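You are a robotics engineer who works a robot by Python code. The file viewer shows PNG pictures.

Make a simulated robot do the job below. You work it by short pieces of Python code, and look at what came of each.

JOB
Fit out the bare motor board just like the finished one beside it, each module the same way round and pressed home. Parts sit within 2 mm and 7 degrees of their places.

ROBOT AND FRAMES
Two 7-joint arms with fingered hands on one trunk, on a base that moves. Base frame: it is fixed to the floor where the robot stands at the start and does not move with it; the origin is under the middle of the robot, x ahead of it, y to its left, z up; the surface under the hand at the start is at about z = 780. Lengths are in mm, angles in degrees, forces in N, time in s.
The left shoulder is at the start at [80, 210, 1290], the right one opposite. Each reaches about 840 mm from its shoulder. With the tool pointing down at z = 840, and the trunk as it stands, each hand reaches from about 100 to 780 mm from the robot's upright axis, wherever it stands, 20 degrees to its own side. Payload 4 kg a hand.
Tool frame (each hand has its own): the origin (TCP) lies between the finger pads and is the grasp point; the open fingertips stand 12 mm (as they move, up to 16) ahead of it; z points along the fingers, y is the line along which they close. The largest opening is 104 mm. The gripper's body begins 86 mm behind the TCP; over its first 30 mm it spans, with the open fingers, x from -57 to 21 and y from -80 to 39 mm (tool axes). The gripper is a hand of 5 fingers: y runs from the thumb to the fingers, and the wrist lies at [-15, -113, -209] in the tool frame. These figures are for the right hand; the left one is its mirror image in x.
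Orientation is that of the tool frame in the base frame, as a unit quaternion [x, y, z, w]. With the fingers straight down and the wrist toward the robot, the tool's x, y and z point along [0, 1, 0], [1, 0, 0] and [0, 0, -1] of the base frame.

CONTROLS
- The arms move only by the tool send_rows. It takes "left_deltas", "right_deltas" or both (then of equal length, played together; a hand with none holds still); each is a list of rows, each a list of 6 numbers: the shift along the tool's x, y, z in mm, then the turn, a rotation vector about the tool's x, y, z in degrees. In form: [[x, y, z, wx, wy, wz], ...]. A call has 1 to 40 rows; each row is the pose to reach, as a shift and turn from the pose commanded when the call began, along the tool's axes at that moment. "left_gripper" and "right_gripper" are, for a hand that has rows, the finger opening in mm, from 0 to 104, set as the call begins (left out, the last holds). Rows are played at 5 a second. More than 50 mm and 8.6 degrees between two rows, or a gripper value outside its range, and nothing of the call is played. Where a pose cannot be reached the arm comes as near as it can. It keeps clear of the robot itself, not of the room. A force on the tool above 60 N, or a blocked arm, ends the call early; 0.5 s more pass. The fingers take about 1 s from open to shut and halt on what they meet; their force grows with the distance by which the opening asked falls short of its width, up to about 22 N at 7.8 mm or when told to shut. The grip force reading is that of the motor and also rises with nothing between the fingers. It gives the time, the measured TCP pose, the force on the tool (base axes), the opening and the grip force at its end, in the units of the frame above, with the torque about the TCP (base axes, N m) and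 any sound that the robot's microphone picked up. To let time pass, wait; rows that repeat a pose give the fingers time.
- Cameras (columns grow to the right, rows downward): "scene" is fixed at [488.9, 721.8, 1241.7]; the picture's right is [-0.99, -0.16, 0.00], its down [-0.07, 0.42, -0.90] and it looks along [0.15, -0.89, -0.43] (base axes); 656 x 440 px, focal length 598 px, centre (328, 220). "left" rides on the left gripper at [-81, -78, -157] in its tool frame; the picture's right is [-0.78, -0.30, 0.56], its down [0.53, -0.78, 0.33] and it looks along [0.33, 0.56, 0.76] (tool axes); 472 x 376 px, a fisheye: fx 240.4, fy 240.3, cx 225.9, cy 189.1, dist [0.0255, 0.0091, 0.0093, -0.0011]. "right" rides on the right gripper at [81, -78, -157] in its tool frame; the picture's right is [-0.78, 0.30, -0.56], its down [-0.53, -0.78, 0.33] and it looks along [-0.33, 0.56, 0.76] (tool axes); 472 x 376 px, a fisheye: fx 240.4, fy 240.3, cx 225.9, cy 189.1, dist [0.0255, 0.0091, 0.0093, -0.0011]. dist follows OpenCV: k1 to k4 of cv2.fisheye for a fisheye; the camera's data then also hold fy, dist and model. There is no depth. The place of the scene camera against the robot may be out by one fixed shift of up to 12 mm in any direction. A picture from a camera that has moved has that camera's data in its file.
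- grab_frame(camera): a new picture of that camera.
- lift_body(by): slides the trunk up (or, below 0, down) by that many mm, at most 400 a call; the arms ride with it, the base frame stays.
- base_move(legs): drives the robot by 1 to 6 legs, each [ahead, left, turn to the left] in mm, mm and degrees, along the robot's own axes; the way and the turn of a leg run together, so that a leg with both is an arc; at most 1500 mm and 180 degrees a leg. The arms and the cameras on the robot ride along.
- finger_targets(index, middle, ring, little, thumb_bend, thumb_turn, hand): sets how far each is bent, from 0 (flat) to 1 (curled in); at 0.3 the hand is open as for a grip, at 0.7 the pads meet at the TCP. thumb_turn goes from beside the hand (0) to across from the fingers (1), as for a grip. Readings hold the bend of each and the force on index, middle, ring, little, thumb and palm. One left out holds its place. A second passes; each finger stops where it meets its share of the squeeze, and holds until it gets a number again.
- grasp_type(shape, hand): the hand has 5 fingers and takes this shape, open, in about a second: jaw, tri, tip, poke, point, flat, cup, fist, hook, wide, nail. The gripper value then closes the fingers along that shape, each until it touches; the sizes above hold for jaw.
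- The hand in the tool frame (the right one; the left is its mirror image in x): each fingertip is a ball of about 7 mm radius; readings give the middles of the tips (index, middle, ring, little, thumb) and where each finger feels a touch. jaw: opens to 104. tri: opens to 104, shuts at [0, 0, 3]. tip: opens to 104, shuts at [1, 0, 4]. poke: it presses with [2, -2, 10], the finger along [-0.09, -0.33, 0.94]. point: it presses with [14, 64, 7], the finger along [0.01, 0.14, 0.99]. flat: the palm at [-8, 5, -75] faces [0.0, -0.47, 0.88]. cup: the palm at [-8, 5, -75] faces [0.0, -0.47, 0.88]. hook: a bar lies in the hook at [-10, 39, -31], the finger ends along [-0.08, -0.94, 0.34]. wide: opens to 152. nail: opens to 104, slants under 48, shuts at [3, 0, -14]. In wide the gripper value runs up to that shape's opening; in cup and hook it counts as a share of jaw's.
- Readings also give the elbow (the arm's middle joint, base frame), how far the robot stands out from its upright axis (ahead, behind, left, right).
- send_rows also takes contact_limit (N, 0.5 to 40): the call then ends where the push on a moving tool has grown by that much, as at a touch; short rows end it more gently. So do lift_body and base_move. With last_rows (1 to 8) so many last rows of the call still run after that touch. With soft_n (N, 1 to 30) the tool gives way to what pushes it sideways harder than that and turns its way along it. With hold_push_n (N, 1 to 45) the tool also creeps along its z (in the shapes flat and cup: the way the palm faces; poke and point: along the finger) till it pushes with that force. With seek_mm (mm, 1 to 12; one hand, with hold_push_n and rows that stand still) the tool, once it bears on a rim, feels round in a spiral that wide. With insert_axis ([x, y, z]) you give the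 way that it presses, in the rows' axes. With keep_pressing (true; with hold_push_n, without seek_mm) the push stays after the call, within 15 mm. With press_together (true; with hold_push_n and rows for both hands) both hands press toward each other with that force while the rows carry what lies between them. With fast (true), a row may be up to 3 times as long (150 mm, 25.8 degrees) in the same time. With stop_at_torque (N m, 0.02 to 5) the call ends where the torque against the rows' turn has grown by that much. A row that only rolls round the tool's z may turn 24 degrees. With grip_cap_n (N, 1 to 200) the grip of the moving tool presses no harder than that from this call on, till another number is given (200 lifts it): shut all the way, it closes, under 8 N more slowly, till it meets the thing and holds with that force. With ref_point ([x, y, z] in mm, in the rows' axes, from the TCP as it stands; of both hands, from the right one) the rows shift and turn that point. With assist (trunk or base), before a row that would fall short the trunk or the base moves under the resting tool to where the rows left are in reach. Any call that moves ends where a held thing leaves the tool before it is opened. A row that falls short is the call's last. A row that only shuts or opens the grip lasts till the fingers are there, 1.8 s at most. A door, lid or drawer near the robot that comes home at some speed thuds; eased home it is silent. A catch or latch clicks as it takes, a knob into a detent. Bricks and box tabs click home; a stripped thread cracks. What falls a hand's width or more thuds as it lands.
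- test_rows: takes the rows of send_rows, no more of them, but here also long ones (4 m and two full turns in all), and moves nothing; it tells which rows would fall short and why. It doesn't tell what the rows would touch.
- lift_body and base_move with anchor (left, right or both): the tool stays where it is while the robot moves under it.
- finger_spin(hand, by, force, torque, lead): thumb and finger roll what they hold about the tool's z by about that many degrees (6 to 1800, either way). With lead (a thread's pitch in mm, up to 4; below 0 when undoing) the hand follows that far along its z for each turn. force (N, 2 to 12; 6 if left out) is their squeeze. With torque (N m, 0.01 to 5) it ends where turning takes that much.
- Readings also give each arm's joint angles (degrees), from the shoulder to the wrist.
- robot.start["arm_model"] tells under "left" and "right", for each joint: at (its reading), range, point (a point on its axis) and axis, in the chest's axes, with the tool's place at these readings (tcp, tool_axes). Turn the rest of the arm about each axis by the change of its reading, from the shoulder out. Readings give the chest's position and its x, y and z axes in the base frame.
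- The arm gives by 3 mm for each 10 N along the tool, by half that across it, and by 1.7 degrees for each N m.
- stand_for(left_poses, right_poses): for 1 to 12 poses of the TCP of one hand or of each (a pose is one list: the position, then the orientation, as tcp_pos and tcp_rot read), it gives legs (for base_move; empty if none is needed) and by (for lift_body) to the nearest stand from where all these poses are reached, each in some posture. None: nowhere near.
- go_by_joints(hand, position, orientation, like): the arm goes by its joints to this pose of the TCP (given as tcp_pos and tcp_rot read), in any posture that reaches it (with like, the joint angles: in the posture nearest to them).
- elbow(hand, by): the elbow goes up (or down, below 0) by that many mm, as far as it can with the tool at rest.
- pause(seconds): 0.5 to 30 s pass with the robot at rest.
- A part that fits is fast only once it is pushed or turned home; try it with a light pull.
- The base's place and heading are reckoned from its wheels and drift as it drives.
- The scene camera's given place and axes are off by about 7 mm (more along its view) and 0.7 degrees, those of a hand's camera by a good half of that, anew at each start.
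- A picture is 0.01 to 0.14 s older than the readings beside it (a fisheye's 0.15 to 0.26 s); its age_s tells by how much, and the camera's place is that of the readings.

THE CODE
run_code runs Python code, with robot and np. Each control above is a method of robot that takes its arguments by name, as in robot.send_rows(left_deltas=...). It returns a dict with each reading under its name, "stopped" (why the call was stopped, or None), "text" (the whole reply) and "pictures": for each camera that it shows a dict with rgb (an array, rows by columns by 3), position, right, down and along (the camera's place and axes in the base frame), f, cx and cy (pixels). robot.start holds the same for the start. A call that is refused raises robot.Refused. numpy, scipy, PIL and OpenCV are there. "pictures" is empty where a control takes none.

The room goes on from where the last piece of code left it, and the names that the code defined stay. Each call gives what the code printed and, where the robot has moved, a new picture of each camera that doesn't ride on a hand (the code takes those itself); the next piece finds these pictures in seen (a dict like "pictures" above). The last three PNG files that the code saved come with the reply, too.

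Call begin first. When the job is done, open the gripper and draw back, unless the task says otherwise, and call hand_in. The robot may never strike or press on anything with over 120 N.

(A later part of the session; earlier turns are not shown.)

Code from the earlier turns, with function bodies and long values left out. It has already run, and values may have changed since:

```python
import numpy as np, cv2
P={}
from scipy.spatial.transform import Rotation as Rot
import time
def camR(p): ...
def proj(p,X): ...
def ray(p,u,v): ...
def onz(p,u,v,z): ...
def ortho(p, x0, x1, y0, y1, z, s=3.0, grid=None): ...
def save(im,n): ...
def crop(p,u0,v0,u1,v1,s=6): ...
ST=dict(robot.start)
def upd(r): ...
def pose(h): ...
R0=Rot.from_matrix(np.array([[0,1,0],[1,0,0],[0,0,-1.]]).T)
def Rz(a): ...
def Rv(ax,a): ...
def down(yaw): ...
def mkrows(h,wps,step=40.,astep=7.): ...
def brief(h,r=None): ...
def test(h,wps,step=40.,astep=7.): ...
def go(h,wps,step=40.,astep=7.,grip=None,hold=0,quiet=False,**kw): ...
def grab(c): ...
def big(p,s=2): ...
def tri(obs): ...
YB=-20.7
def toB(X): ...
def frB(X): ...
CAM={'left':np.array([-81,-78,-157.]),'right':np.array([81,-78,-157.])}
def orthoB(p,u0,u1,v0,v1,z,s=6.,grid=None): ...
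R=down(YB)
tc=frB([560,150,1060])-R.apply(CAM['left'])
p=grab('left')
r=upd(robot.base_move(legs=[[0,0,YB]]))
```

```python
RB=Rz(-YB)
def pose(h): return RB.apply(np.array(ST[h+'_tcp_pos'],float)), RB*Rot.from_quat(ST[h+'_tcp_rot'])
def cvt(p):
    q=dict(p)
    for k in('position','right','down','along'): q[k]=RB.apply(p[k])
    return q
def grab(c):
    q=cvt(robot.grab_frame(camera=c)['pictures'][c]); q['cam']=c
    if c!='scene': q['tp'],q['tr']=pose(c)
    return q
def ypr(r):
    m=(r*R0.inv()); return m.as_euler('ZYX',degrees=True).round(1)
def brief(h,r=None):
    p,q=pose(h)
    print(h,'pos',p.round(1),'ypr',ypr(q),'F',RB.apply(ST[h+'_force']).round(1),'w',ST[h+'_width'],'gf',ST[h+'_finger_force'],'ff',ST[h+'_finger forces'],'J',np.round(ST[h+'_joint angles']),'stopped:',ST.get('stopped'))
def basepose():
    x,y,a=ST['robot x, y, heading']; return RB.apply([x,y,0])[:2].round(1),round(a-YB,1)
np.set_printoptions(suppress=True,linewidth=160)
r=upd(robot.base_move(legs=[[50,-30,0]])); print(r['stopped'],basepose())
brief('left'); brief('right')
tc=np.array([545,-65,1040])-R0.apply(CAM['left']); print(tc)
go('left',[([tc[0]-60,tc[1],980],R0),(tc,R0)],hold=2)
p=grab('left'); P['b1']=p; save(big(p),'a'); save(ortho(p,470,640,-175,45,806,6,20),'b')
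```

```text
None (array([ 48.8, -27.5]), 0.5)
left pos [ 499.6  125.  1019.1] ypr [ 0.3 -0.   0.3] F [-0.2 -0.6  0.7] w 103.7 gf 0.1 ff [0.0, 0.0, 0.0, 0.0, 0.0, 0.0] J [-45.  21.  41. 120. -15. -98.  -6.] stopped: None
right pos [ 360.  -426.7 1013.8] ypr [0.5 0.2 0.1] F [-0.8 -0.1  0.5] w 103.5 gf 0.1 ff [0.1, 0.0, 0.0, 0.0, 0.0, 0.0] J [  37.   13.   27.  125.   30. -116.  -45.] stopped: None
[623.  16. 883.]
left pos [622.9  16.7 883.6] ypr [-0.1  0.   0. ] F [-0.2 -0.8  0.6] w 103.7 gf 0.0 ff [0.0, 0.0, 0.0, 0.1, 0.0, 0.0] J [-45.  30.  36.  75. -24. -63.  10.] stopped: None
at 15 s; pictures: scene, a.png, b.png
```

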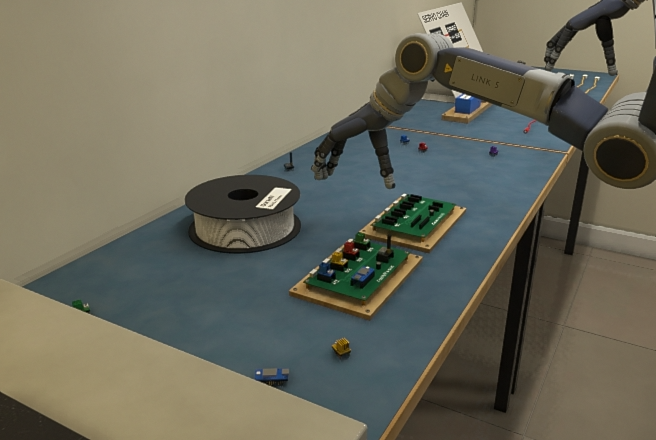

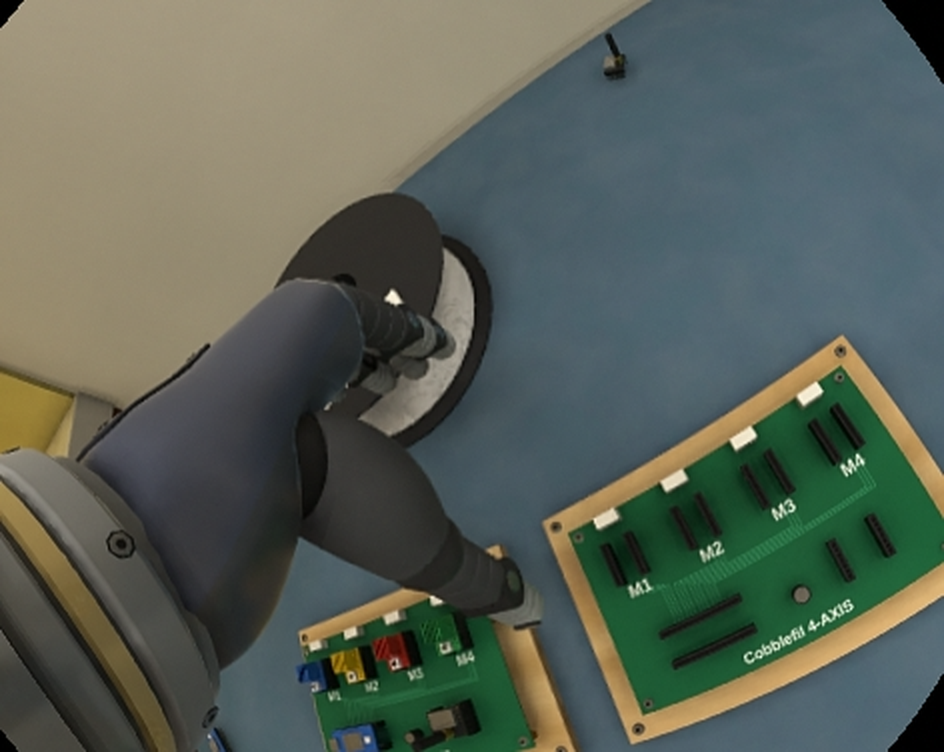

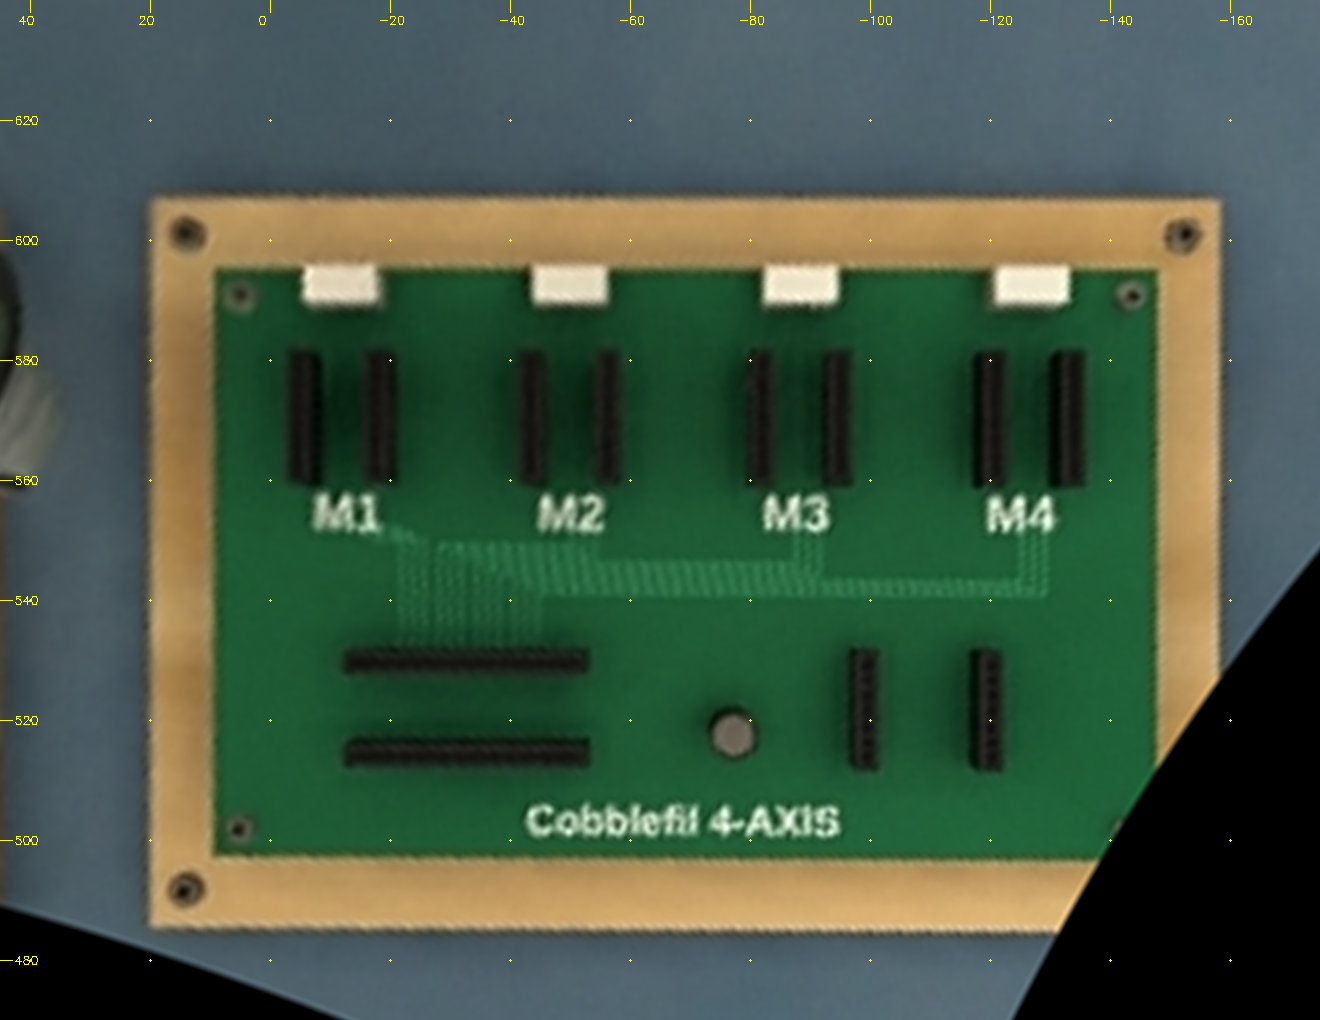

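```python
r=upd(robot.grasp_type(shape='tip',hand='left')); print(ST['left_fingertips'],ST['left_width'])
def ori(yaw,pitch=0,roll=0): return Rot.from_euler('ZYX',[yaw,pitch,roll],degrees=True)*R0
def reach(h,wps,step=40,astep=7):
    r=robot.test_rows(**{h+'_deltas':mkrows(h,wps,step,astep)}); return r['text'].startswith('every row'),r['text']
CAL={'left':[],'right':[]}
views=[([590,-10,890],ori(0)),([600,-30,900],ori(-30)),([570,-70,900],ori(-60)),([560,-40,960],ori(-20,-15,0)),([560,10,900],ori(25)),([540,10,900],ori(50)),([600,-10,900],ori(0,20,0)),([540,-20,900],ori(0,-25,0)),([590,-30,900],ori(0,0,20)),([590,0,900],ori(0,0,-20))]
for pos,rr in views:
    ok,t=reach('left',[(pos,rr)])
    if not ok: print('skip',pos,t[:200]); continue
    go('left',[(pos,rr)],hold=3,grip=40)
    CAL['left'].append(grab('left'))
def sheet(ps,n=3):
    ims=[p['rgb'] if isinstance(p,dict) else p for p in ps]
    while len(ims)%n: ims.append(ims[0]*0)
    return np.vstack([np.hstack(ims[i:i+n]) for i in range(0,len(ims),n)])
save(sheet(CAL['left']),'a'); print(ST['left_fingertips'])
```

```text
[[-1.6, 58.1, 3.7], [9.3, -3.5, -45.6], [24.8, -8.5, -53.0], [37.1, -9.0, -55.9], [0.6, -58.8, 1.9]] 103.3
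left pos [591.1 -10.5 889.3] ypr [-0.1  0.   0. ] F [ 0.8 -0.6  0.4] w 34.1 gf 0.0 ff [0.0, 0.0, 0.0, 0.0, 0.0, 0.0] J [-51.  27.  34.  80. -25. -67.  17.] stopped: None
left pos [599.6 -28.6 901.4] ypr [-29.7   0.1   0.1] F [0.2 1.1 0.4] w 39.8 gf 0.0 ff [0.1, 0.0, 0.1, 0.1, 0.0, 0.1] J [-41.  30.  31.  78.  -2. -69. -21.] stopped: None
left pos [569.4 -70.  897.9] ypr [-60.4  -0.2  -0.1] F [-1.1  0.  -0.4] w 39.8 gf 0.1 ff [0.0, 0.0, 0.0, 0.1, 0.1, 0.0] J [-38.  33.  28.  73.  14. -78. -50.] stopped: None
left pos [560.8 -40.9 960.2] ypr [-19.9 -14.8   0.4] F [-0.2 -0.1 -0.1] w 39.8 gf 0.0 ff [0.1, 0.0, 0.0, 0.0, 0.0, 0.1] J [-55.  16.  31. 100. -10. -62.   1.] stopped: None
left pos [558.4  11.8 899.6] ypr [25.2 -0.1 -0.2] F [ 0.1  0.4 -0.5] w 39.8 gf 0.0 ff [0.0, 0.1, 0.1, 0.0, 0.1, 0.0] J [-60.  26.  37.  84. -42. -78.  45.] stopped: None
left pos [541.2   8.3 901.2] ypr [49.8  0.1  0.2] F [0.1 0.3 0.3] w 39.8 gf 0.1 ff [0.0, 0.0, 0.1, 0.0, 0.1, 0.0] J [-62.  33.  38.  76. -55. -90.  70.] stopped: None
left pos [599.3 -10.2 898.6] ypr [ 0.1 19.8 -0. ] F [ 0.4 -0.1  0.6] w 39.9 gf 0.0 ff [0.1, 0.0, 0.0, 0.0, 0.0, 0.1] J [-42.  45.  38.  63. -29. -83.   8.] stopped: None
left pos [542.4 -19.1 900.9] ypr [  0.1 -24.9  -0.2] F [-0.6 -0.2  0.1] w 39.9 gf 0.0 ff [0.0, 0.1, 0.1, 0.0, 0.0, 0.0] J [-70.   2.  31.  94. -46. -51.  53.] stopped: None
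left pos [588.7 -29.8 900.1] ypr [ 0.1  0.2 20. ] F [ 0.3 -0.1  0.5] w 39.9 gf 0.1 ff [0.0, 0.0, 0.1, 0.0, 0.0, 0.0] J [-58.  36.  34.  68. -52. -73.  22.] stopped: None
left pos [588.7  -0.5 898.5] ypr [ -0.3  -0.2 -19.8] F [ 0.1 -0.6  0.2] w 39.9 gf 0.1 ff [0.0, 0.0, 0.0, 0.0, 0.0, 0.0] J [-53.  24.  51.  87.  -2. -64.   5.] stopped: None
[[-0.4, 27.1, 3.5], [8.6, -3.9, -47.0], [24.9, -6.7, -54.5], [37.1, -8.4, -61.0], [-0.2, -28.2, 3.2]]
at 35 s; pictures: scene, a.png
```

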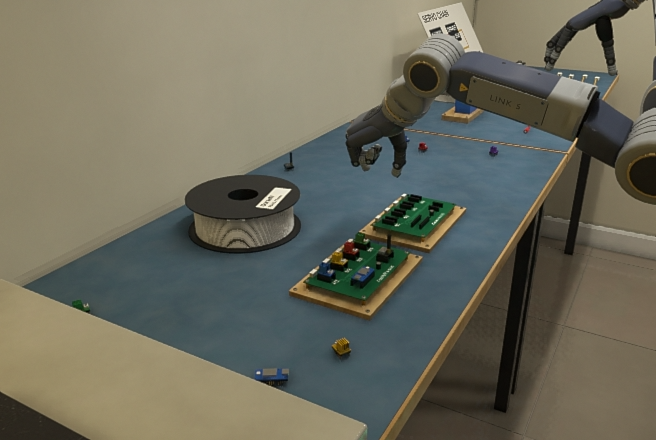

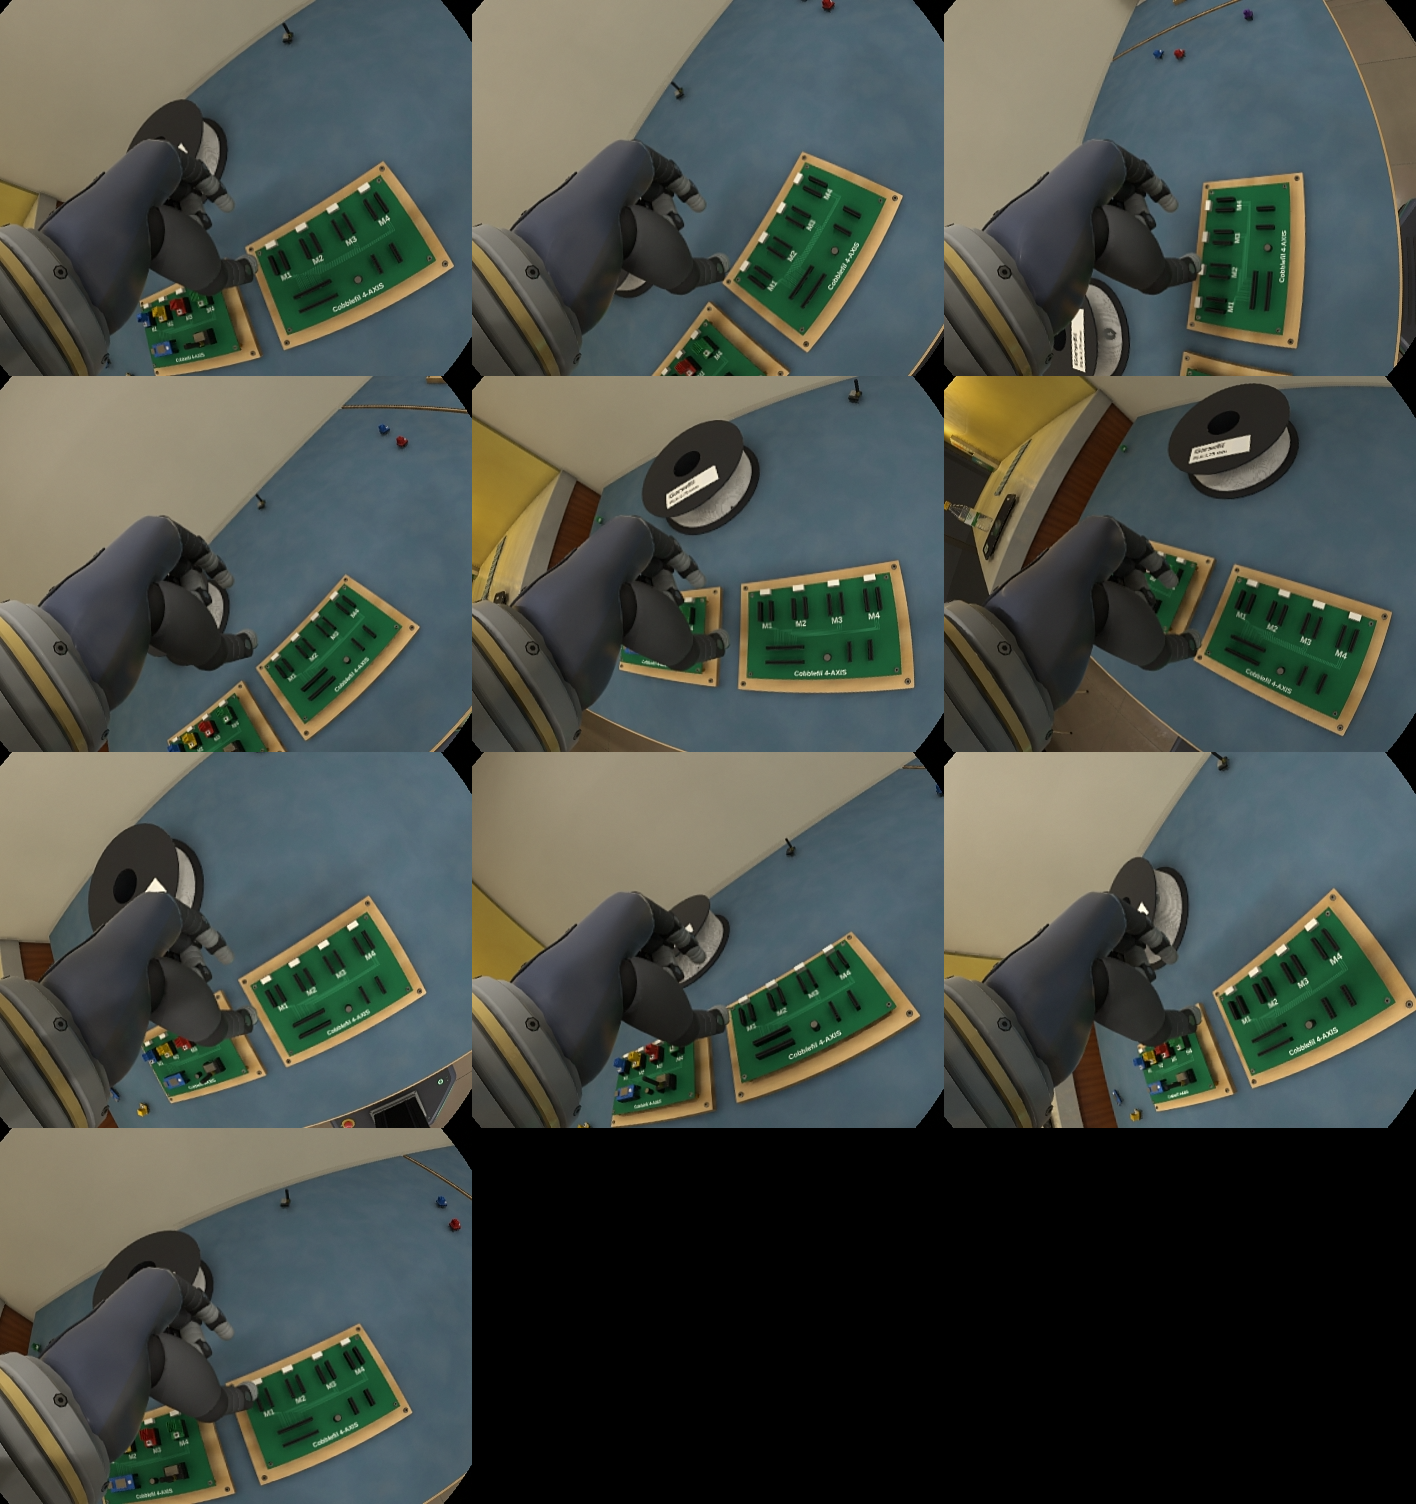

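```python
go('left',[([560,20,980],ori(0)),([480,230,1000],ori(0))])
r=upd(robot.grasp_type(shape='tip',hand='right'))
go('right',[([480,-250,1000],ori(0))],grip=40)
for pos,rr in views:
    pos=[pos[0],-138-pos[1],pos[2]]; y,pi,ro=ypr(rr); rr=ori(-y,pi,-ro)
    ok,t=reach('right',[(pos,rr)])
    if not ok: print('skip',pos,t[:200]); continue
    go('right',[(pos,rr)],hold=3)
    CAL['right'].append(grab('right'))
save(sheet(CAL['right']),'a'); print(ST['right_fingertips'])
```

```text
left pos [ 479.6  231.1 1000.8] ypr [ 0.2  0.2 -0. ] F [-0.1 -0.5  0.6] w 39.9 gf 0.2 ff [0.0, 0.0, 0.0, 0.0, 0.1, 0.1] J [-35.  19.  57. 122.  -1. -98. -26.] stopped: None
right pos [ 481.4 -250.1 1000.9] ypr [-0.1  0.   0.2] F [-0.6 -0.4  0.1] w 39.3 gf 0.1 ff [0.0, 0.0, 0.0, 0.1, 0.1, 0.0] J [  6.  10.   1. 124.   4. -96.  -5.] stopped: None
right pos [ 589.  -128.2  889.3] ypr [-0.2  0.2 -0.3] F [-0.5 -0.6 -0.4] w 39.6 gf 0.1 ff [0.0, 0.0, 0.0, 0.0, 0.0, 0.0] J [ -9.  18.  -8.  88.  -9. -71.  18.] stopped: None
right pos [ 598.5 -108.3  901.1] ypr [30.2 -0.1  0.1] F [-0.6 -0.7 -0.8] w 39.6 gf 0.0 ff [0.0, 0.0, 0.0, 0.0, 0.0, 0.0] J [ -2.  23.  -9.  84.  15. -71. -18.] stopped: None
right pos [571.7 -66.8 897.8] ypr [59.9 -0.2 -0.1] F [0.  0.  0.6] w 39.6 gf 0.1 ff [0.0, 0.0, 0.1, 0.0, 0.0, 0.0] J [ -1.  27. -12.  79.  32. -79. -46.] stopped: None
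right pos [559.9 -98.9 961.5] ypr [ 20.1 -15.   -0.1] F [ 0.4  0.1 -0.1] w 39.6 gf 0.1 ff [0.1, 0.0, 0.0, 0.1, 0.0, 0.1] J [ -5.   8.  -9. 107.   5. -63.  -5.] stopped: None
right pos [ 559.4 -149.2  899.4] ypr [-25.    0.3  -0. ] F [ 0.4 -0.2 -0.2] w 39.6 gf 0.0 ff [0.0, 0.1, 0.0, 0.0, 0.0, 0.1] J [-14.  16.  -9.  93. -24. -83.  46.] stopped: None
right pos [ 539.  -146.9  900.4] ypr [-49.8  -0.4   0.1] F [-0.1  0.2 -0.6] w 39.6 gf 0.1 ff [0.0, 0.0, 0.0, 0.0, 0.0, 0.1] J [-20.  20.  -9.  88. -34. -98.  72.] stopped: None
right pos [ 604.4 -128.1  900.8] ypr [-0.1 19.9  0.2] F [ 0.9  0.  -0.2] w 39.6 gf 0.1 ff [0.1, 0.1, 0.0, 0.0, 0.1, 0.0] J [ -9.  36.  -6.  70.  -1. -89.  14.] stopped: None
right pos [ 539.  -117.8  897.8] ypr [ -0.1 -24.8  -0.1] F [0.2 0.4 0.6] w 39.6 gf 0.1 ff [0.0, 0.0, 0.0, 0.0, 0.0, 0.0] J [-12.  -8. -12. 102. -36. -41.  40.] stopped: None
right pos [ 587.1 -108.1  900.7] ypr [  0.2  -0.  -19.9] F [ 0.9  0.2 -0.6] w 39.6 gf 0.1 ff [0.0, 0.1, 0.0, 0.1, 0.0, 0.1] J [-18.  25. -15.  81. -28. -81.  25.] stopped: None
right pos [ 590.1 -137.8  899.9] ypr [ 0.2 -0.1 20.1] F [ 0.  -0.4 -0.3] w 39.6 gf 0.0 ff [0.0, 0.0, 0.0, 0.0, 0.1, 0.0] J [ -2.  15.   0.  90.  16. -67.   8.] stopped: None
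[[0.1, 27.0, 4.0], [-9.2, -3.1, -47.8], [-24.9, -7.0, -54.5], [-35.8, -7.9, -61.6], [0.0, -28.9, 2.6]]
at 60 s; pictures: scene, a.png
```

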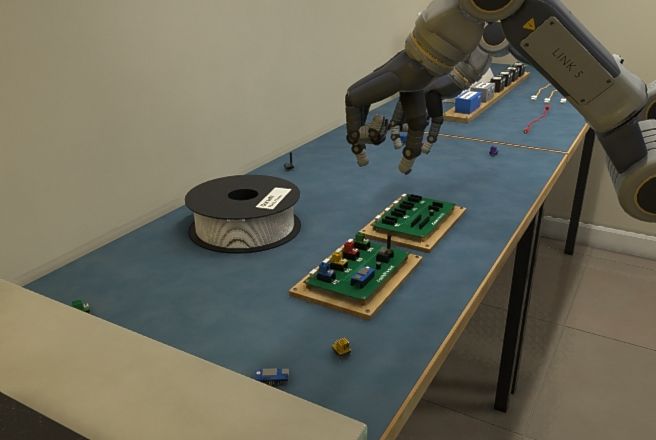

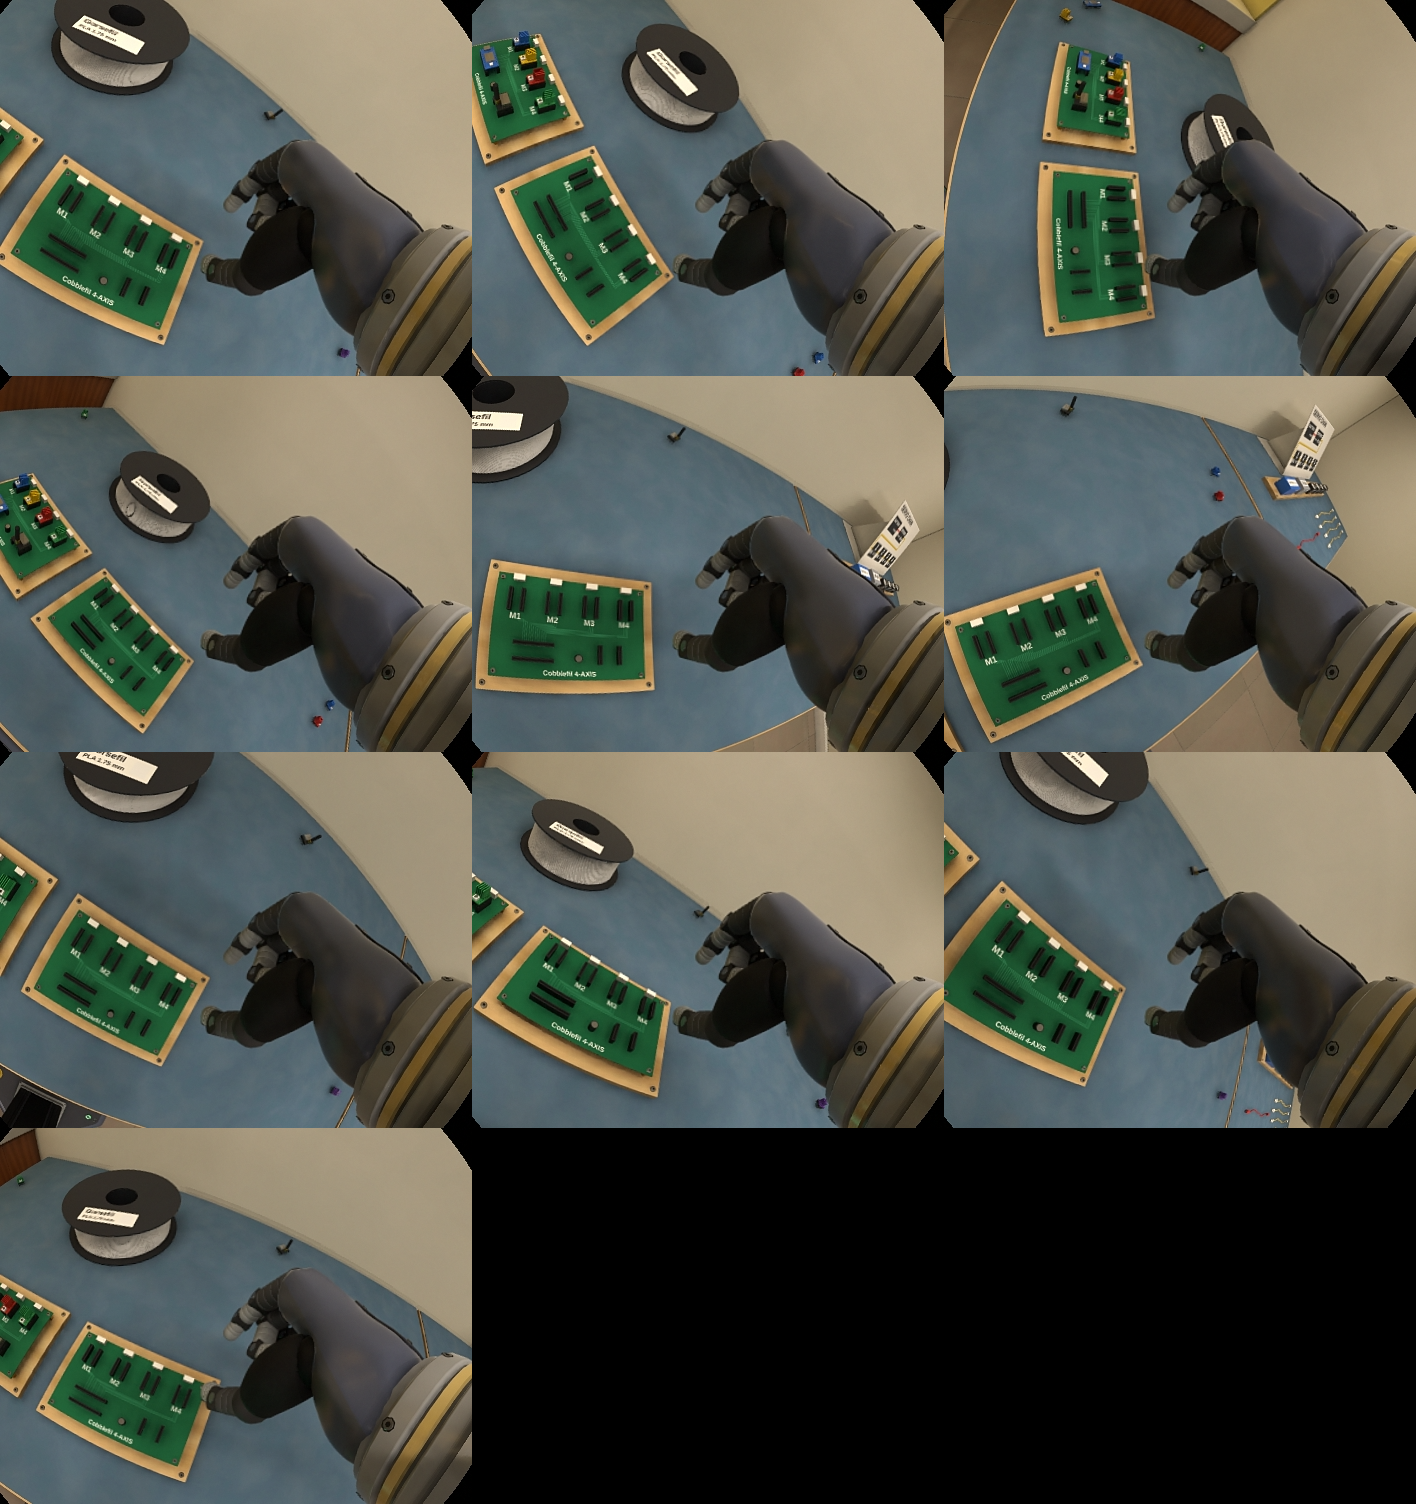

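```python
from scipy.optimize import least_squares
def patch(p,X,hw,s=4.,yaw=0.,hv=None):
    hv=hv or hw
    a=np.arange(hw,-hw-1e-6,-1/s); b=np.arange(hv,-hv-1e-6,-1/s)
    A,Bq=np.meshgrid(a,b,indexing='ij'); c,sn=np.cos(np.radians(yaw)),np.sin(np.radians(yaw))
    G=np.stack([X[0]+c*A-sn*Bq,X[1]+sn*A+c*Bq,np.full(A.shape,float(X[2]))],-1)
    uv=proj(p,G).astype(np.float32)
    return cv2.remap(p['rgb'],uv[...,0],uv[...,1],cv2.INTER_CUBIC),uv
def gray(im): return cv2.GaussianBlur(im.astype(np.float32).mean(-1),(0,0),1.0)
def match(p,X,T,hw,srch,s=4.,yaw=0.):
    im,uv=patch(p,X,hw+srch,s,yaw)
    m=cv2.matchTemplate(gray(im),T,cv2.TM_CCOEFF_NORMED)
    i,j=np.unravel_index(m.argmax(),m.shape); sc_=m[i,j]
    if i in(0,m.shape[0]-1) or j in(0,m.shape[1]-1): return None,0
    di=0.5*(m[i-1,j]-m[i+1,j])/(m[i-1,j]-2*m[i,j]+m[i+1,j]); dj=0.5*(m[i,j-1]-m[i,j+1])/(m[i,j-1]-2*m[i,j]+m[i,j+1])
    d=Rz(yaw).apply([srch-(i+di)/s,srch-(j+dj)/s,0])
    u=proj(p,np.array(X)+d)
    if not(6<u[0]<p['rgb'].shape[1]-7 and 6<u[1]<p['rgb'].shape[0]-7): return None,0
    return u,sc_
ref=CAL['left'][4]
F0={'w1':([601.2,13.8],790,4.5),'w2':([601,-152],790,4.5),'w3':([492,14],790,4.5),'w4':([491.5,-152],790,4.5),
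'p1':([590.8,5],801,3.3),'p2':([590.7,-143.5],801,3.3),'p3':([502,5.2],801,3.3),'p4':([501.8,-143.4],801,3.3),
'M1':([553,-13],800,5.5),'M2':([553,-50],800,5.5),'M3':([553,-87.5],800,5.5),'M4':([553,-125],800,5.5),
't1':([503.5,-46],800,5),'t2':([503.5,-60],800,5),'t3':([503.5,-75],800,5),'t4':([503.5,-91],800,5),'cap':([518,-77.2],808,4.5)}
save(ortho(ref,470,640,-175,45,806,6,20),'a')
FE={}
b1=P['b1']
for k,(xy,z,hw) in F0.items():
    u=proj(b1,[xy[0],xy[1],806]); FE[k]=onz(b1,u[0],u[1],z)
HW={k:v[2] for k,v in F0.items()}
save(np.hstack([patch(ref,FE[k],10)[0] for k in FE]),'b')
```

```text
at 60 s; pictures: a.png, b.png
```

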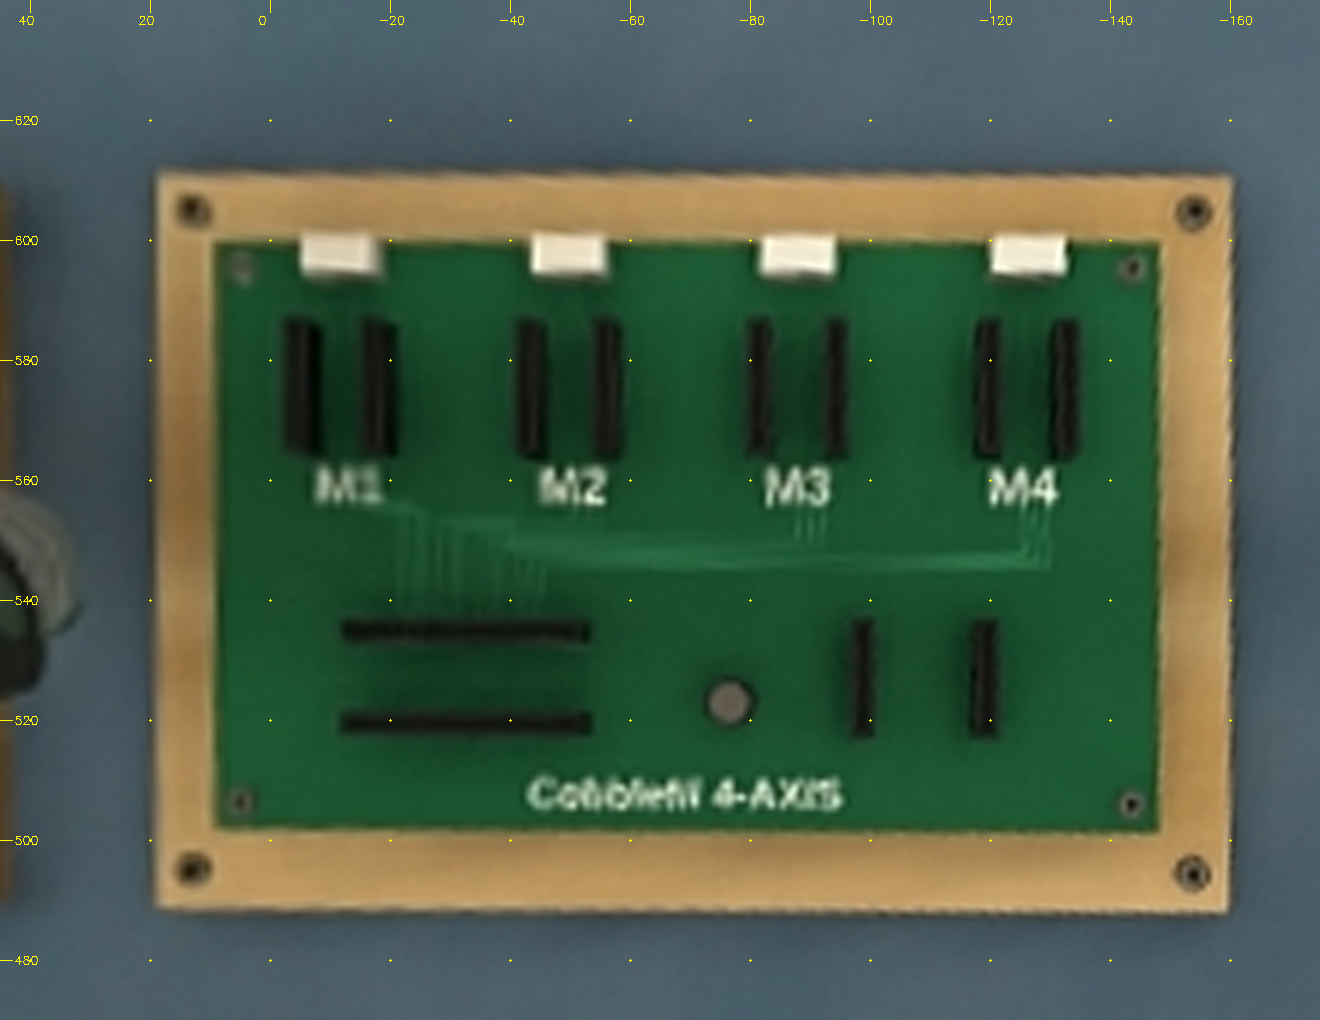

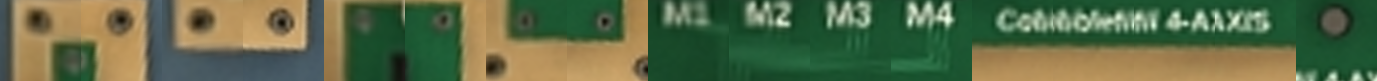

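```python
def pxy(c,r): return [640-r/6,45-c/6]
F0={'w1':(pxy(193,210),790,4.2),'w2':(pxy(1194,212),790,4.2),'w3':(pxy(193,869),790,4.2),'w4':(pxy(1192,873),790,4.2),
'p1':(pxy(241,267),801,3.3),'p2':(pxy(1133,267),801,3.3),'p3':(pxy(240,801),801,3.3),'p4':(pxy(1131,804),801,3.3),
'M1':(pxy(348,495),800,5.5),'M2':(pxy(572,495),800,5.5),'M3':(pxy(797,495),800,5.5),'M4':(pxy(1024,495),800,5.5),
't1':(pxy(545,790),800,5),'t2':(pxy(630,790),800,5),'t3':(pxy(720,790),800,5),'t4':(pxy(822,790),800,5),'cap':(pxy(730,703),808,4.2)}
FE={}
for k,(xy,z,hw) in F0.items():
    u=proj(ref,[xy[0],xy[1],806]); FE[k]=onz(ref,u[0],u[1],z)
HW={k:v[2] for k,v in F0.items()}; KEYS=list(FE)
def moved(p,x,c=None):
    # move the camera in its own axes: x = shift mm, rotvec deg
    Rm=camR(p); U,_,Vt=np.linalg.svd(Rm); Rm=U@Vt
    q=dict(p); q['position']=p['position']+Rm@np.array(x[:3]); R2=Rm@Rot.from_rotvec(np.radians(x[3:6])).as_matrix()
    q['right'],q['down'],q['along']=R2.T; return q
def shifted(p,d): q=dict(p); q['position']=p['position']+np.array(d); return q
TM={k:gray(patch(ref,FE[k],HW[k])[0]) for k in KEYS}
C0=np.array([550,-70,800.]); TB=gray(patch(ref,C0,45,2.)[0])
def coarse(p,srch=20,C=None):
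    C=C0 if C is None else C
    u,s_=match(p,C,TB,45,srch,2.)
    return shifted(p,C-onz(p,u[0],u[1],C[2])),s_
def observe(p,srch=3,thr=0.7):
    o={}
    for k in KEYS:
        u,s_=match(p,FE[k],TM[k],HW[k],srch)
        if s_>thr: o[k]=u
    return o
ALL=CAL['left']+CAL['right']
VP=[coarse(p)[0] for p in ALL]
OB=[observe(p,4) for p in VP]
print([len(o) for o in OB])
def BA(ALL,OB,sp=1.0,sr=0.15,spx=0.25):
    n=len(ALL); nk=len(KEYS)
    def unpack(x): return {'left':x[:6],'right':x[6:12]},x[12:12+3*nk].reshape(-1,3),x[12+3*nk:].reshape(-1,6)
    def cams(x):
        he,X,dv=unpack(x); out=[]
        for p,d in zip(ALL,dv):
            q=moved(p,he[p['cam']]); Rr=Rot.from_rotvec(np.radians(d[3:])); q=dict(q)
            q['position']=p['tp']+Rr.apply(q['position']-p['tp'])+d[:3]
            for k in('right','down','along'): q[k]=Rr.apply(q[k])
            out.append(q)
        return out
    def res(x):
        he,X,dv=unpack(x); r=[]
        for q,o in zip(cams(x),OB):
            idx=[KEYS.index(k) for k in o]
            r.append(((proj(q,X[idx])-np.array(list(o.values())))/spx).ravel())
        r.append((dv[:,:3]/sp).ravel()); r.append((dv[:,3:]/sr).ravel()); r.append(x[:12]/np.array([6,6,6,1,1,1]*2))
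        return np.concatenate(r)
    x0=np.concatenate([np.zeros(12),np.array([FE[k] for k in KEYS]).ravel(),np.zeros(6*n)])
    s=least_squares(res,x0,loss='soft_l1',x_scale='jac',max_nfev=40)
    he,X,dv=unpack(s.x); m=sum(2*len(o) for o in OB)
    print('px rms',np.sqrt(np.mean(s.fun[:m]**2))*spx,'med',np.median(abs(s.fun[:m]))*spx)
    return he,X,dv,cams(s.x)
he,X,dv,VP=BA(ALL,OB)
print(he); print(dv.round(2))
for k,x in zip(KEYS,X): print(k,x.round(2))
```

```text
[16, 15, 14, 13, 17, 16, 14, 14, 16, 13, 13, 15, 15, 14, 14, 14, 14, 14, 12, 13]
px rms 0.06367543706873299 med 0.03717568002136318
{'left': array([-2.85729811,  2.60680493,  4.32856621, -0.22239807, -0.20117679,  0.30090308]), 'right': array([ 0.05838048,  0.10857274,  3.09732588, -0.59199614,  0.12920418,  0.24665887])}
[[ 0.46 -0.6   0.04 -0.03 -0.01 -0.01]
 [-0.33  0.    0.5  -0.    0.02 -0.03]
 [-0.36 -0.24  0.28  0.01 -0.01 -0.14]
 [ 0.32 -0.32  0.68 -0.04 -0.02  0.08]
 [-1.35  0.58  0.06 -0.02  0.    0.01]
 [ 0.13 -0.31 -0.73  0.01 -0.02  0.06]
 [-0.25  0.09 -0.49  0.   -0.   -0.05]
 [-0.61 -0.35 -0.59 -0.02  0.01  0.04]
 [ 1.48  0.1   0.34  0.    0.04 -0.02]
 [-0.07  1.19 -0.67  0.04  0.01  0.03]
 [ 0.47 -0.45 -0.25  0.   -0.   -0.02]
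 [-0.56 -0.13 -0.25 -0.02  0.03  0.1 ]
 [ 0.64 -0.65  0.19 -0.02 -0.03  0.05]
 [ 0.13  0.53 -0.31  0.05 -0.03 -0.06]
 [ 0.75  0.08  0.79  0.04 -0.04 -0.08]
 [-0.89 -0.04 -0.12 -0.02  0.04 -0.05]
 [-0.51  1.4   0.52  0.08  0.08  0.07]
 [-0.36  0.14  0.07  0.   -0.04 -0.08]
 [ 0.69 -0.72 -0.02 -0.05 -0.02  0.01]
 [ 0.32  0.46 -0.02  0.03 -0.    0.03]]
w1 [605.43  25.2  790.47]
w2 [ 604.86 -150.01  790.43]
w3 [489.76  25.55 790.61]
w4 [ 489.13 -149.73  790.34]
p1 [592.47  12.71 801.23]
p2 [ 592.14 -137.16  801.86]
p3 [502.75  12.44 802.3 ]
p4 [ 502.09 -136.72  802.38]
M1 [554.14  -5.05 800.64]
M2 [554.17 -42.9  800.72]
M3 [554.13 -80.92 800.71]
M4 [ 554.06 -119.06  800.63]
t1 [504.36 -38.31 800.78]
t2 [504.39 -52.67 800.77]
t3 [504.38 -67.83 800.73]
t4 [504.36 -85.06 800.79]
cap [519.18 -70.31 809.94]
at 60 s; pictures: none, as the robot has not moved
```

```python
for k,x in zip(KEYS,X): FE[k]=x.copy()
def avgpatch(ps,Xc,hw,s=4.,med=True,hv=None):
    ims=[]
    for p in ps:
        im,uv=patch(p,Xc,hw,s,hv=hv); im=im.astype(np.float32)
        ok=(uv[...,0]>2)&(uv[...,0]<469)&(uv[...,1]>2)&(uv[...,1]<373)
        im[~ok]=np.nan; ims.append(im)
    return np.nan_to_num(np.nanmedian(ims,0) if med else np.nanmean(ims,0))
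TM={k:gray(avgpatch(VP,FE[k],HW[k])) for k in KEYS}
OB=[observe(p,2,0.75) for p in VP]; print([len(o) for o in OB])
he,X,dv,VP=BA(ALL,OB,sp=0.6,sr=0.07,spx=0.1)
for k,x in zip(KEYS,X): FE[k]=x.copy()
TM={k:gray(avgpatch(VP,FE[k],HW[k])) for k in KEYS}
print(he); print(dv.std(0))
for k,x in zip(KEYS,X): print(k,x.round(2))
HE=he
C0=np.array([547.3,-62.2,800.7]); TB=gray(avgpatch(VP,C0,45,2.))
save(avgpatch(VP,[547.3,-62.2,809.2],55,7.,hv=85).astype(np.uint8),'a')
```

```text
[17, 16, 16, 14, 17, 17, 15, 14, 16, 14, 15, 17, 16, 16, 16, 15, 17, 15, 14, 15]
px rms 0.06450256478654107 med 0.03318473501997232
{'left': array([-2.56874829,  2.82499154,  4.91060898, -0.21260995, -0.20137367,  0.28544325]), 'right': array([-0.27189612,  0.28749708,  3.67070786, -0.58090563,  0.13135291,  0.23828816])}
[0.67662466 0.557679   0.44247951 0.03523359 0.03592862 0.06658331]
w1 [605.29  24.94 790.5 ]
w2 [ 604.71 -149.77  790.53]
w3 [489.92  25.34 790.55]
w4 [ 489.29 -149.49  790.37]
p1 [592.08  12.32 801.8 ]
p2 [ 592.29 -137.07  800.74]
p3 [502.85  12.23 802.25]
p4 [ 502.22 -136.5   802.23]
M1 [554.1   -5.21 800.7 ]
M2 [554.14 -42.95 800.74]
M3 [554.12 -80.86 800.72]
M4 [ 554.05 -118.9   800.68]
t1 [504.47 -38.36 800.78]
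t2 [504.5  -52.69 800.74]
t3 [504.49 -67.81 800.74]
t4 [504.49 -85.   800.79]
cap [519.27 -70.29 809.91]
at 60 s; pictures: a.png
```

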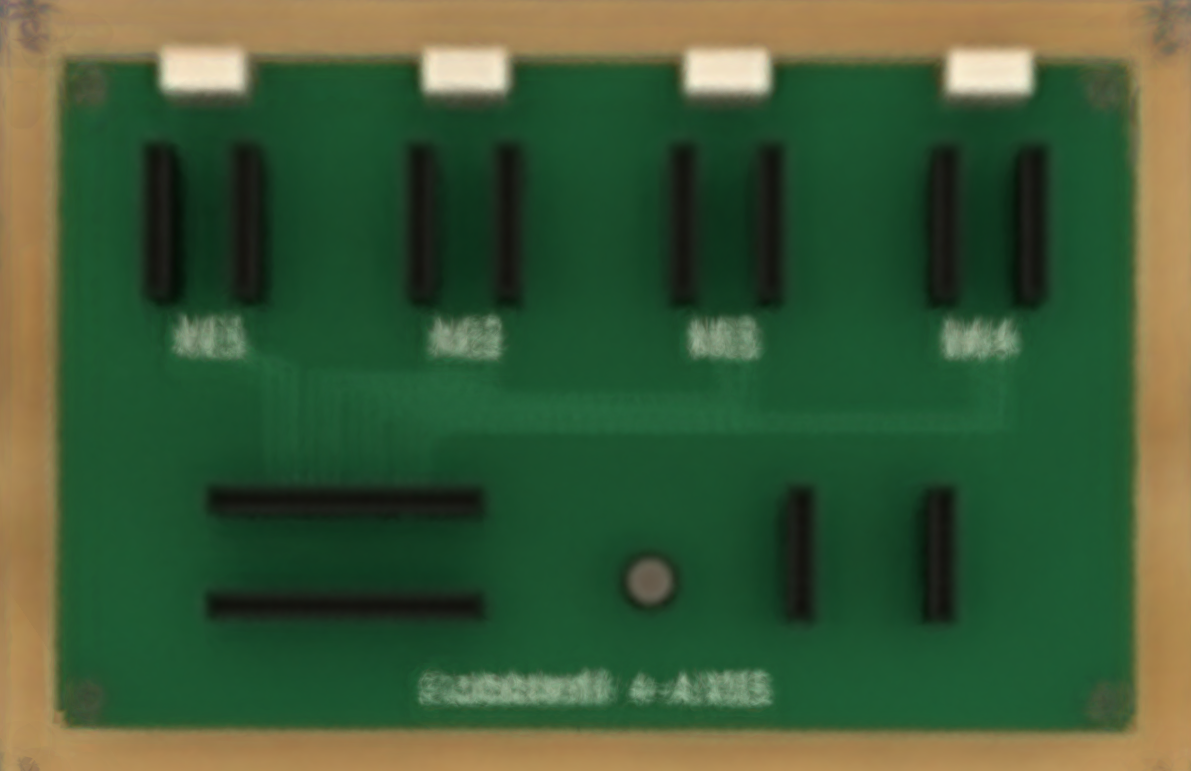

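```python
_RC={}
def camrays(p,roi,ss):
    key=(roi,ss,'dist' in p)
    if key not in _RC:
        u0,v0,u1,v1=roi
        us=u0-0.5+(np.arange((u1-u0)*ss)+0.5)/ss; vs=v0-0.5+(np.arange((v1-v0)*ss)+0.5)/ss
        U,V=np.meshgrid(us,vs)
        if 'dist' in p:
            x=(U-p['cx'])/p['f']; y=(V-p['cy'])/p['fy']; td=np.hypot(x,y)+1e-9; k=p['dist']; th=td.copy()
            for _ in range(15): th=td/(1+k[0]*th**2+k[1]*th**4+k[2]*th**6+k[3]*th**8)
            d=np.stack([x/td*np.sin(th),y/td*np.sin(th),np.cos(th)],-1)
        else:
            d=np.stack([(U-p['cx'])/p['f'],(V-p['cy'])/p['f'],np.ones_like(U)],-1)
        if len(_RC)>200: _RC.clear()
        _RC[key]=d.astype(np.float32)
    return _RC[key]
# box: (x0,x1,y0,y1,z0,z1,material)
def labels(p,roi,objs,ss=4):
    d=camrays(p,roi,ss); H,W=d.shape[:2]
    best=np.full((H,W),1e9,np.float32); lab=np.zeros((H,W),np.int32)
    for boxes,t,r in objs:
        M=r.as_matrix(); D=d@(camR(p).T@M).astype(np.float32); o=(M.T@(p['position']-t)).astype(np.float32)
        I=1/np.where(abs(D)<1e-7,1e-7,D)
        cs=np.array([[[b[i],b[2+j],b[4+k]] for i in(0,1) for j in(0,1) for k in(0,1)] for b in boxes],float)
        uv=(proj(p,cs@M.T+t)-[roi[0]-0.5,roi[1]-0.5])*ss
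        for b,w in zip(boxes,uv):
            a0,b0=np.maximum(w.min(0)-2*ss,0).astype(int); a1,b1=np.maximum(w.max(0)+2*ss,0).astype(int)
            sl=(slice(b0,b1),slice(a0,a1)); Ii=I[sl]
            if Ii.size==0: continue
            t0=(np.float32([b[0],b[2],b[4]])-o)*Ii; t1=(np.float32([b[1],b[3],b[5]])-o)*Ii
            tn=np.minimum(t0,t1); tf=np.maximum(t0,t1).min(-1); ax=tn.argmax(-1); tn=tn.max(-1)
            hit=(tn<tf)&(tn>0)&(tn<best[sl])
            best[sl][hit]=tn[hit]; lab[sl][hit]=1+3*b[6]+ax[hit]
    return lab
def cover(lab,ids,ss,sig):
    H,W=lab.shape; out=[]
    for i in ids:
        m=cv2.resize((lab==i).astype(np.float32),(W//ss,H//ss),interpolation=cv2.INTER_AREA)
        out.append(cv2.GaussianBlur(m,(5,5),sig))
    return np.stack(out,-1)
def getroi(p,objs,m=4):
    pts=[]
    for boxes,t,r in objs:
        cs=np.array([[b[i],b[2+j],b[4+k]] for b in boxes for i in(0,1) for j in(0,1) for k in(0,1)],float)
        pts.append(proj(p,r.apply(cs)+t))
    pts=np.vstack(pts); H,W=p['rgb'].shape[:2]
    return (int(max(0,pts[:,0].min()-m)),int(max(0,pts[:,1].min()-m)),int(min(W,pts[:,0].max()+m+1)),int(min(H,pts[:,1].max()+m+1)))
def synth(p,roi,objs,w,ss=4,sig=0.55,bg=None):
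    lab=labels(p,roi,objs,ss); ids=[0]+[i for i in np.unique(lab) if i>0]
    Cv=cover(lab,ids,ss,sig); H,W=Cv.shape[:2]
    yy,xx=np.mgrid[-1:1:H*1j,-1:1:W*1j]
    A=np.concatenate([Cv,np.stack([Cv[...,0]*xx,Cv[...,0]*yy,Cv[...,0]*xx*yy,Cv[...,0]*xx*xx,Cv[...,0]*yy*yy],-1)],-1).reshape(H*W,-1)
    Y=p['rgb'][roi[1]:roi[3],roi[0]:roi[2]].reshape(-1,3).astype(float)
    Aw=A*w.reshape(-1,1); c=np.linalg.solve(Aw.T@Aw+1e-3*np.eye(A.shape[1]),Aw.T@(Y*w.reshape(-1,1)))
    S=A@c
    return S.reshape(H,W,3),Y.reshape(H,W,3)
def nearmask(p,roi,objs,m):
    lab=labels(p,roi,objs,1)
    return cv2.dilate((lab>0).astype(np.uint8),cv2.getStructuringElement(cv2.MORPH_ELLIPSE,(2*m+1,2*m+1))).astype(float)
def fit(ps,mk,x0,steps,iters=8,m=3,ss=4,masks=None,scale=25.,prior=None,verbose=False):
    x=np.array(x0,float); steps=np.array(steps,float)
    for it in range(iters):
        JtJ=np.zeros((len(x),len(x))); g=np.zeros(len(x)); tot=0; n=0; shows=[]; cost0=0; ctx=[]
        for ip,p in enumerate(ps):
            ob=mk(x,p); roi=getroi(p,ob,m+1)
            if roi[2]-roi[0]<5 or roi[3]-roi[1]<5: continue
            w=nearmask(p,roi,ob,m)
            if masks is not None and masks[ip] is not None: w=w*masks[ip][roi[1]:roi[3],roi[0]:roi[2]]
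            S,Y=synth(p,roi,ob,w,ss); e=np.linalg.norm(S-Y,axis=-1); w2=w/np.sqrt(1+(e/scale)**2)
            S,Y=synth(p,roi,ob,w2,ss); r=((S-Y)*w2[...,None]).ravel()
            J=[]
            for i in range(len(x)):
                dx=np.zeros(len(x)); dx[i]=steps[i]
                J.append(((synth(p,roi,mk(x+dx,p),w2,ss)[0]-synth(p,roi,mk(x-dx,p),w2,ss)[0])*w2[...,None]).ravel()/2)
            J=np.array(J).T; JtJ+=J.T@J; g+=J.T@r; tot+=r@r; n+=3*w.sum(); shows.append((S,Y,w))
        s2=tot/n*8
        if prior is not None:
            pw=(steps/np.array(prior))**2*s2; JtJ=JtJ+np.diag(pw); g=g+pw*(x-np.array(x0))/steps
        d=-np.linalg.solve(JtJ+1e-3*np.diag(np.diag(JtJ))+1e-6*np.eye(len(x)),g); d=np.clip(d*1.2,-4,4); x=x+d*steps
        if verbose: print(it,round(np.sqrt(tot/n),2),x.round(2))
        if abs(d).max()<0.08: break
    sd=np.sqrt(np.diag(np.linalg.inv(JtJ+1e-6*np.eye(len(x))))*s2)*steps
    return x,sd,np.sqrt(tot/n),shows
def showfit(shows,s=6,nmax=6):
    cols=[]
    for S,Y,w in shows[:nmax]:
        im=np.vstack([Y,np.where(w[...,None]>0,S,Y*0.5)]).clip(0,255).astype(np.uint8)
        cols.append(cv2.resize(im,None,fx=s,fy=s,interpolation=cv2.INTER_CUBIC))
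    H=max(c.shape[0] for c in cols)
    return np.hstack([np.pad(c,((0,H-c.shape[0]),(0,4),(0,0))) for c in cols])
ZP=800.73
def sockmk(x,p):
    u,v,yaw,L,pitch,wd,h=x
    return [([(-L/2,L/2,s*pitch/2-wd/2,s*pitch/2+wd/2,0,h,0) for s in(-1,1)],np.array([u,v,ZP]),Rz(yaw))]
t=time.time(); SOCK={}
for k,x0 in dict(M1=[570.3,-5.5,0,22,12.7,3,8.5],M2=[570.3,-43.5,0,22,12.7,3,8.5],M3=[570.3,-81.2,0,22,12.7,3,8.5],M4=[570.3,-119,0,22,12.7,3,8.5],MCU=[523.3,-26.5,90,39,15.2,3,8.5],RAD=[523.3,-101.5,0,19,20,3,8.5]).items():
    vs=VP[:9]+VP[10:19]
    x,sd,rms,sh=fit(vs,sockmk,x0,[.25,.25,1,.4,.4,.4,.6],iters=5,m=2,scale=15); SOCK[k]=x
    print(k,x.round(2),sd.round(2),round(rms,1),round(time.time()-t))
    if k=='M2': save(showfit(sh,5,8),'a')
```

```text
M1 [571.22  -5.64   0.25  21.84  12.48   3.81   7.59] [0.02 0.02 0.07 0.04 0.02 0.03 0.07] 3.5 6
M2 [571.12 -43.33   0.03  21.96  12.49   3.64   7.51] [0.03 0.01 0.07 0.04 0.02 0.03 0.07] 3.4 11
M3 [571.06 -81.03  -0.18  21.97  12.48   3.66   7.44] [0.02 0.01 0.07 0.04 0.02 0.03 0.07] 3.4 18
M4 [ 570.88 -118.76   -0.26   21.95   12.51    3.78    7.56] [0.02 0.02 0.07 0.04 0.02 0.03 0.07] 3.7 25
MCU [523.47 -26.31  89.82  39.53  15.06   3.79   7.46] [0.01 0.02 0.03 0.04 0.01 0.02 0.04] 3.5 35
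RAD [ 523.22 -101.71   -0.22   19.39   20.12    3.8     7.57] [0.02 0.01 0.06 0.04 0.02 0.02 0.06] 3.5 40
at 60 s; pictures: a.png
```

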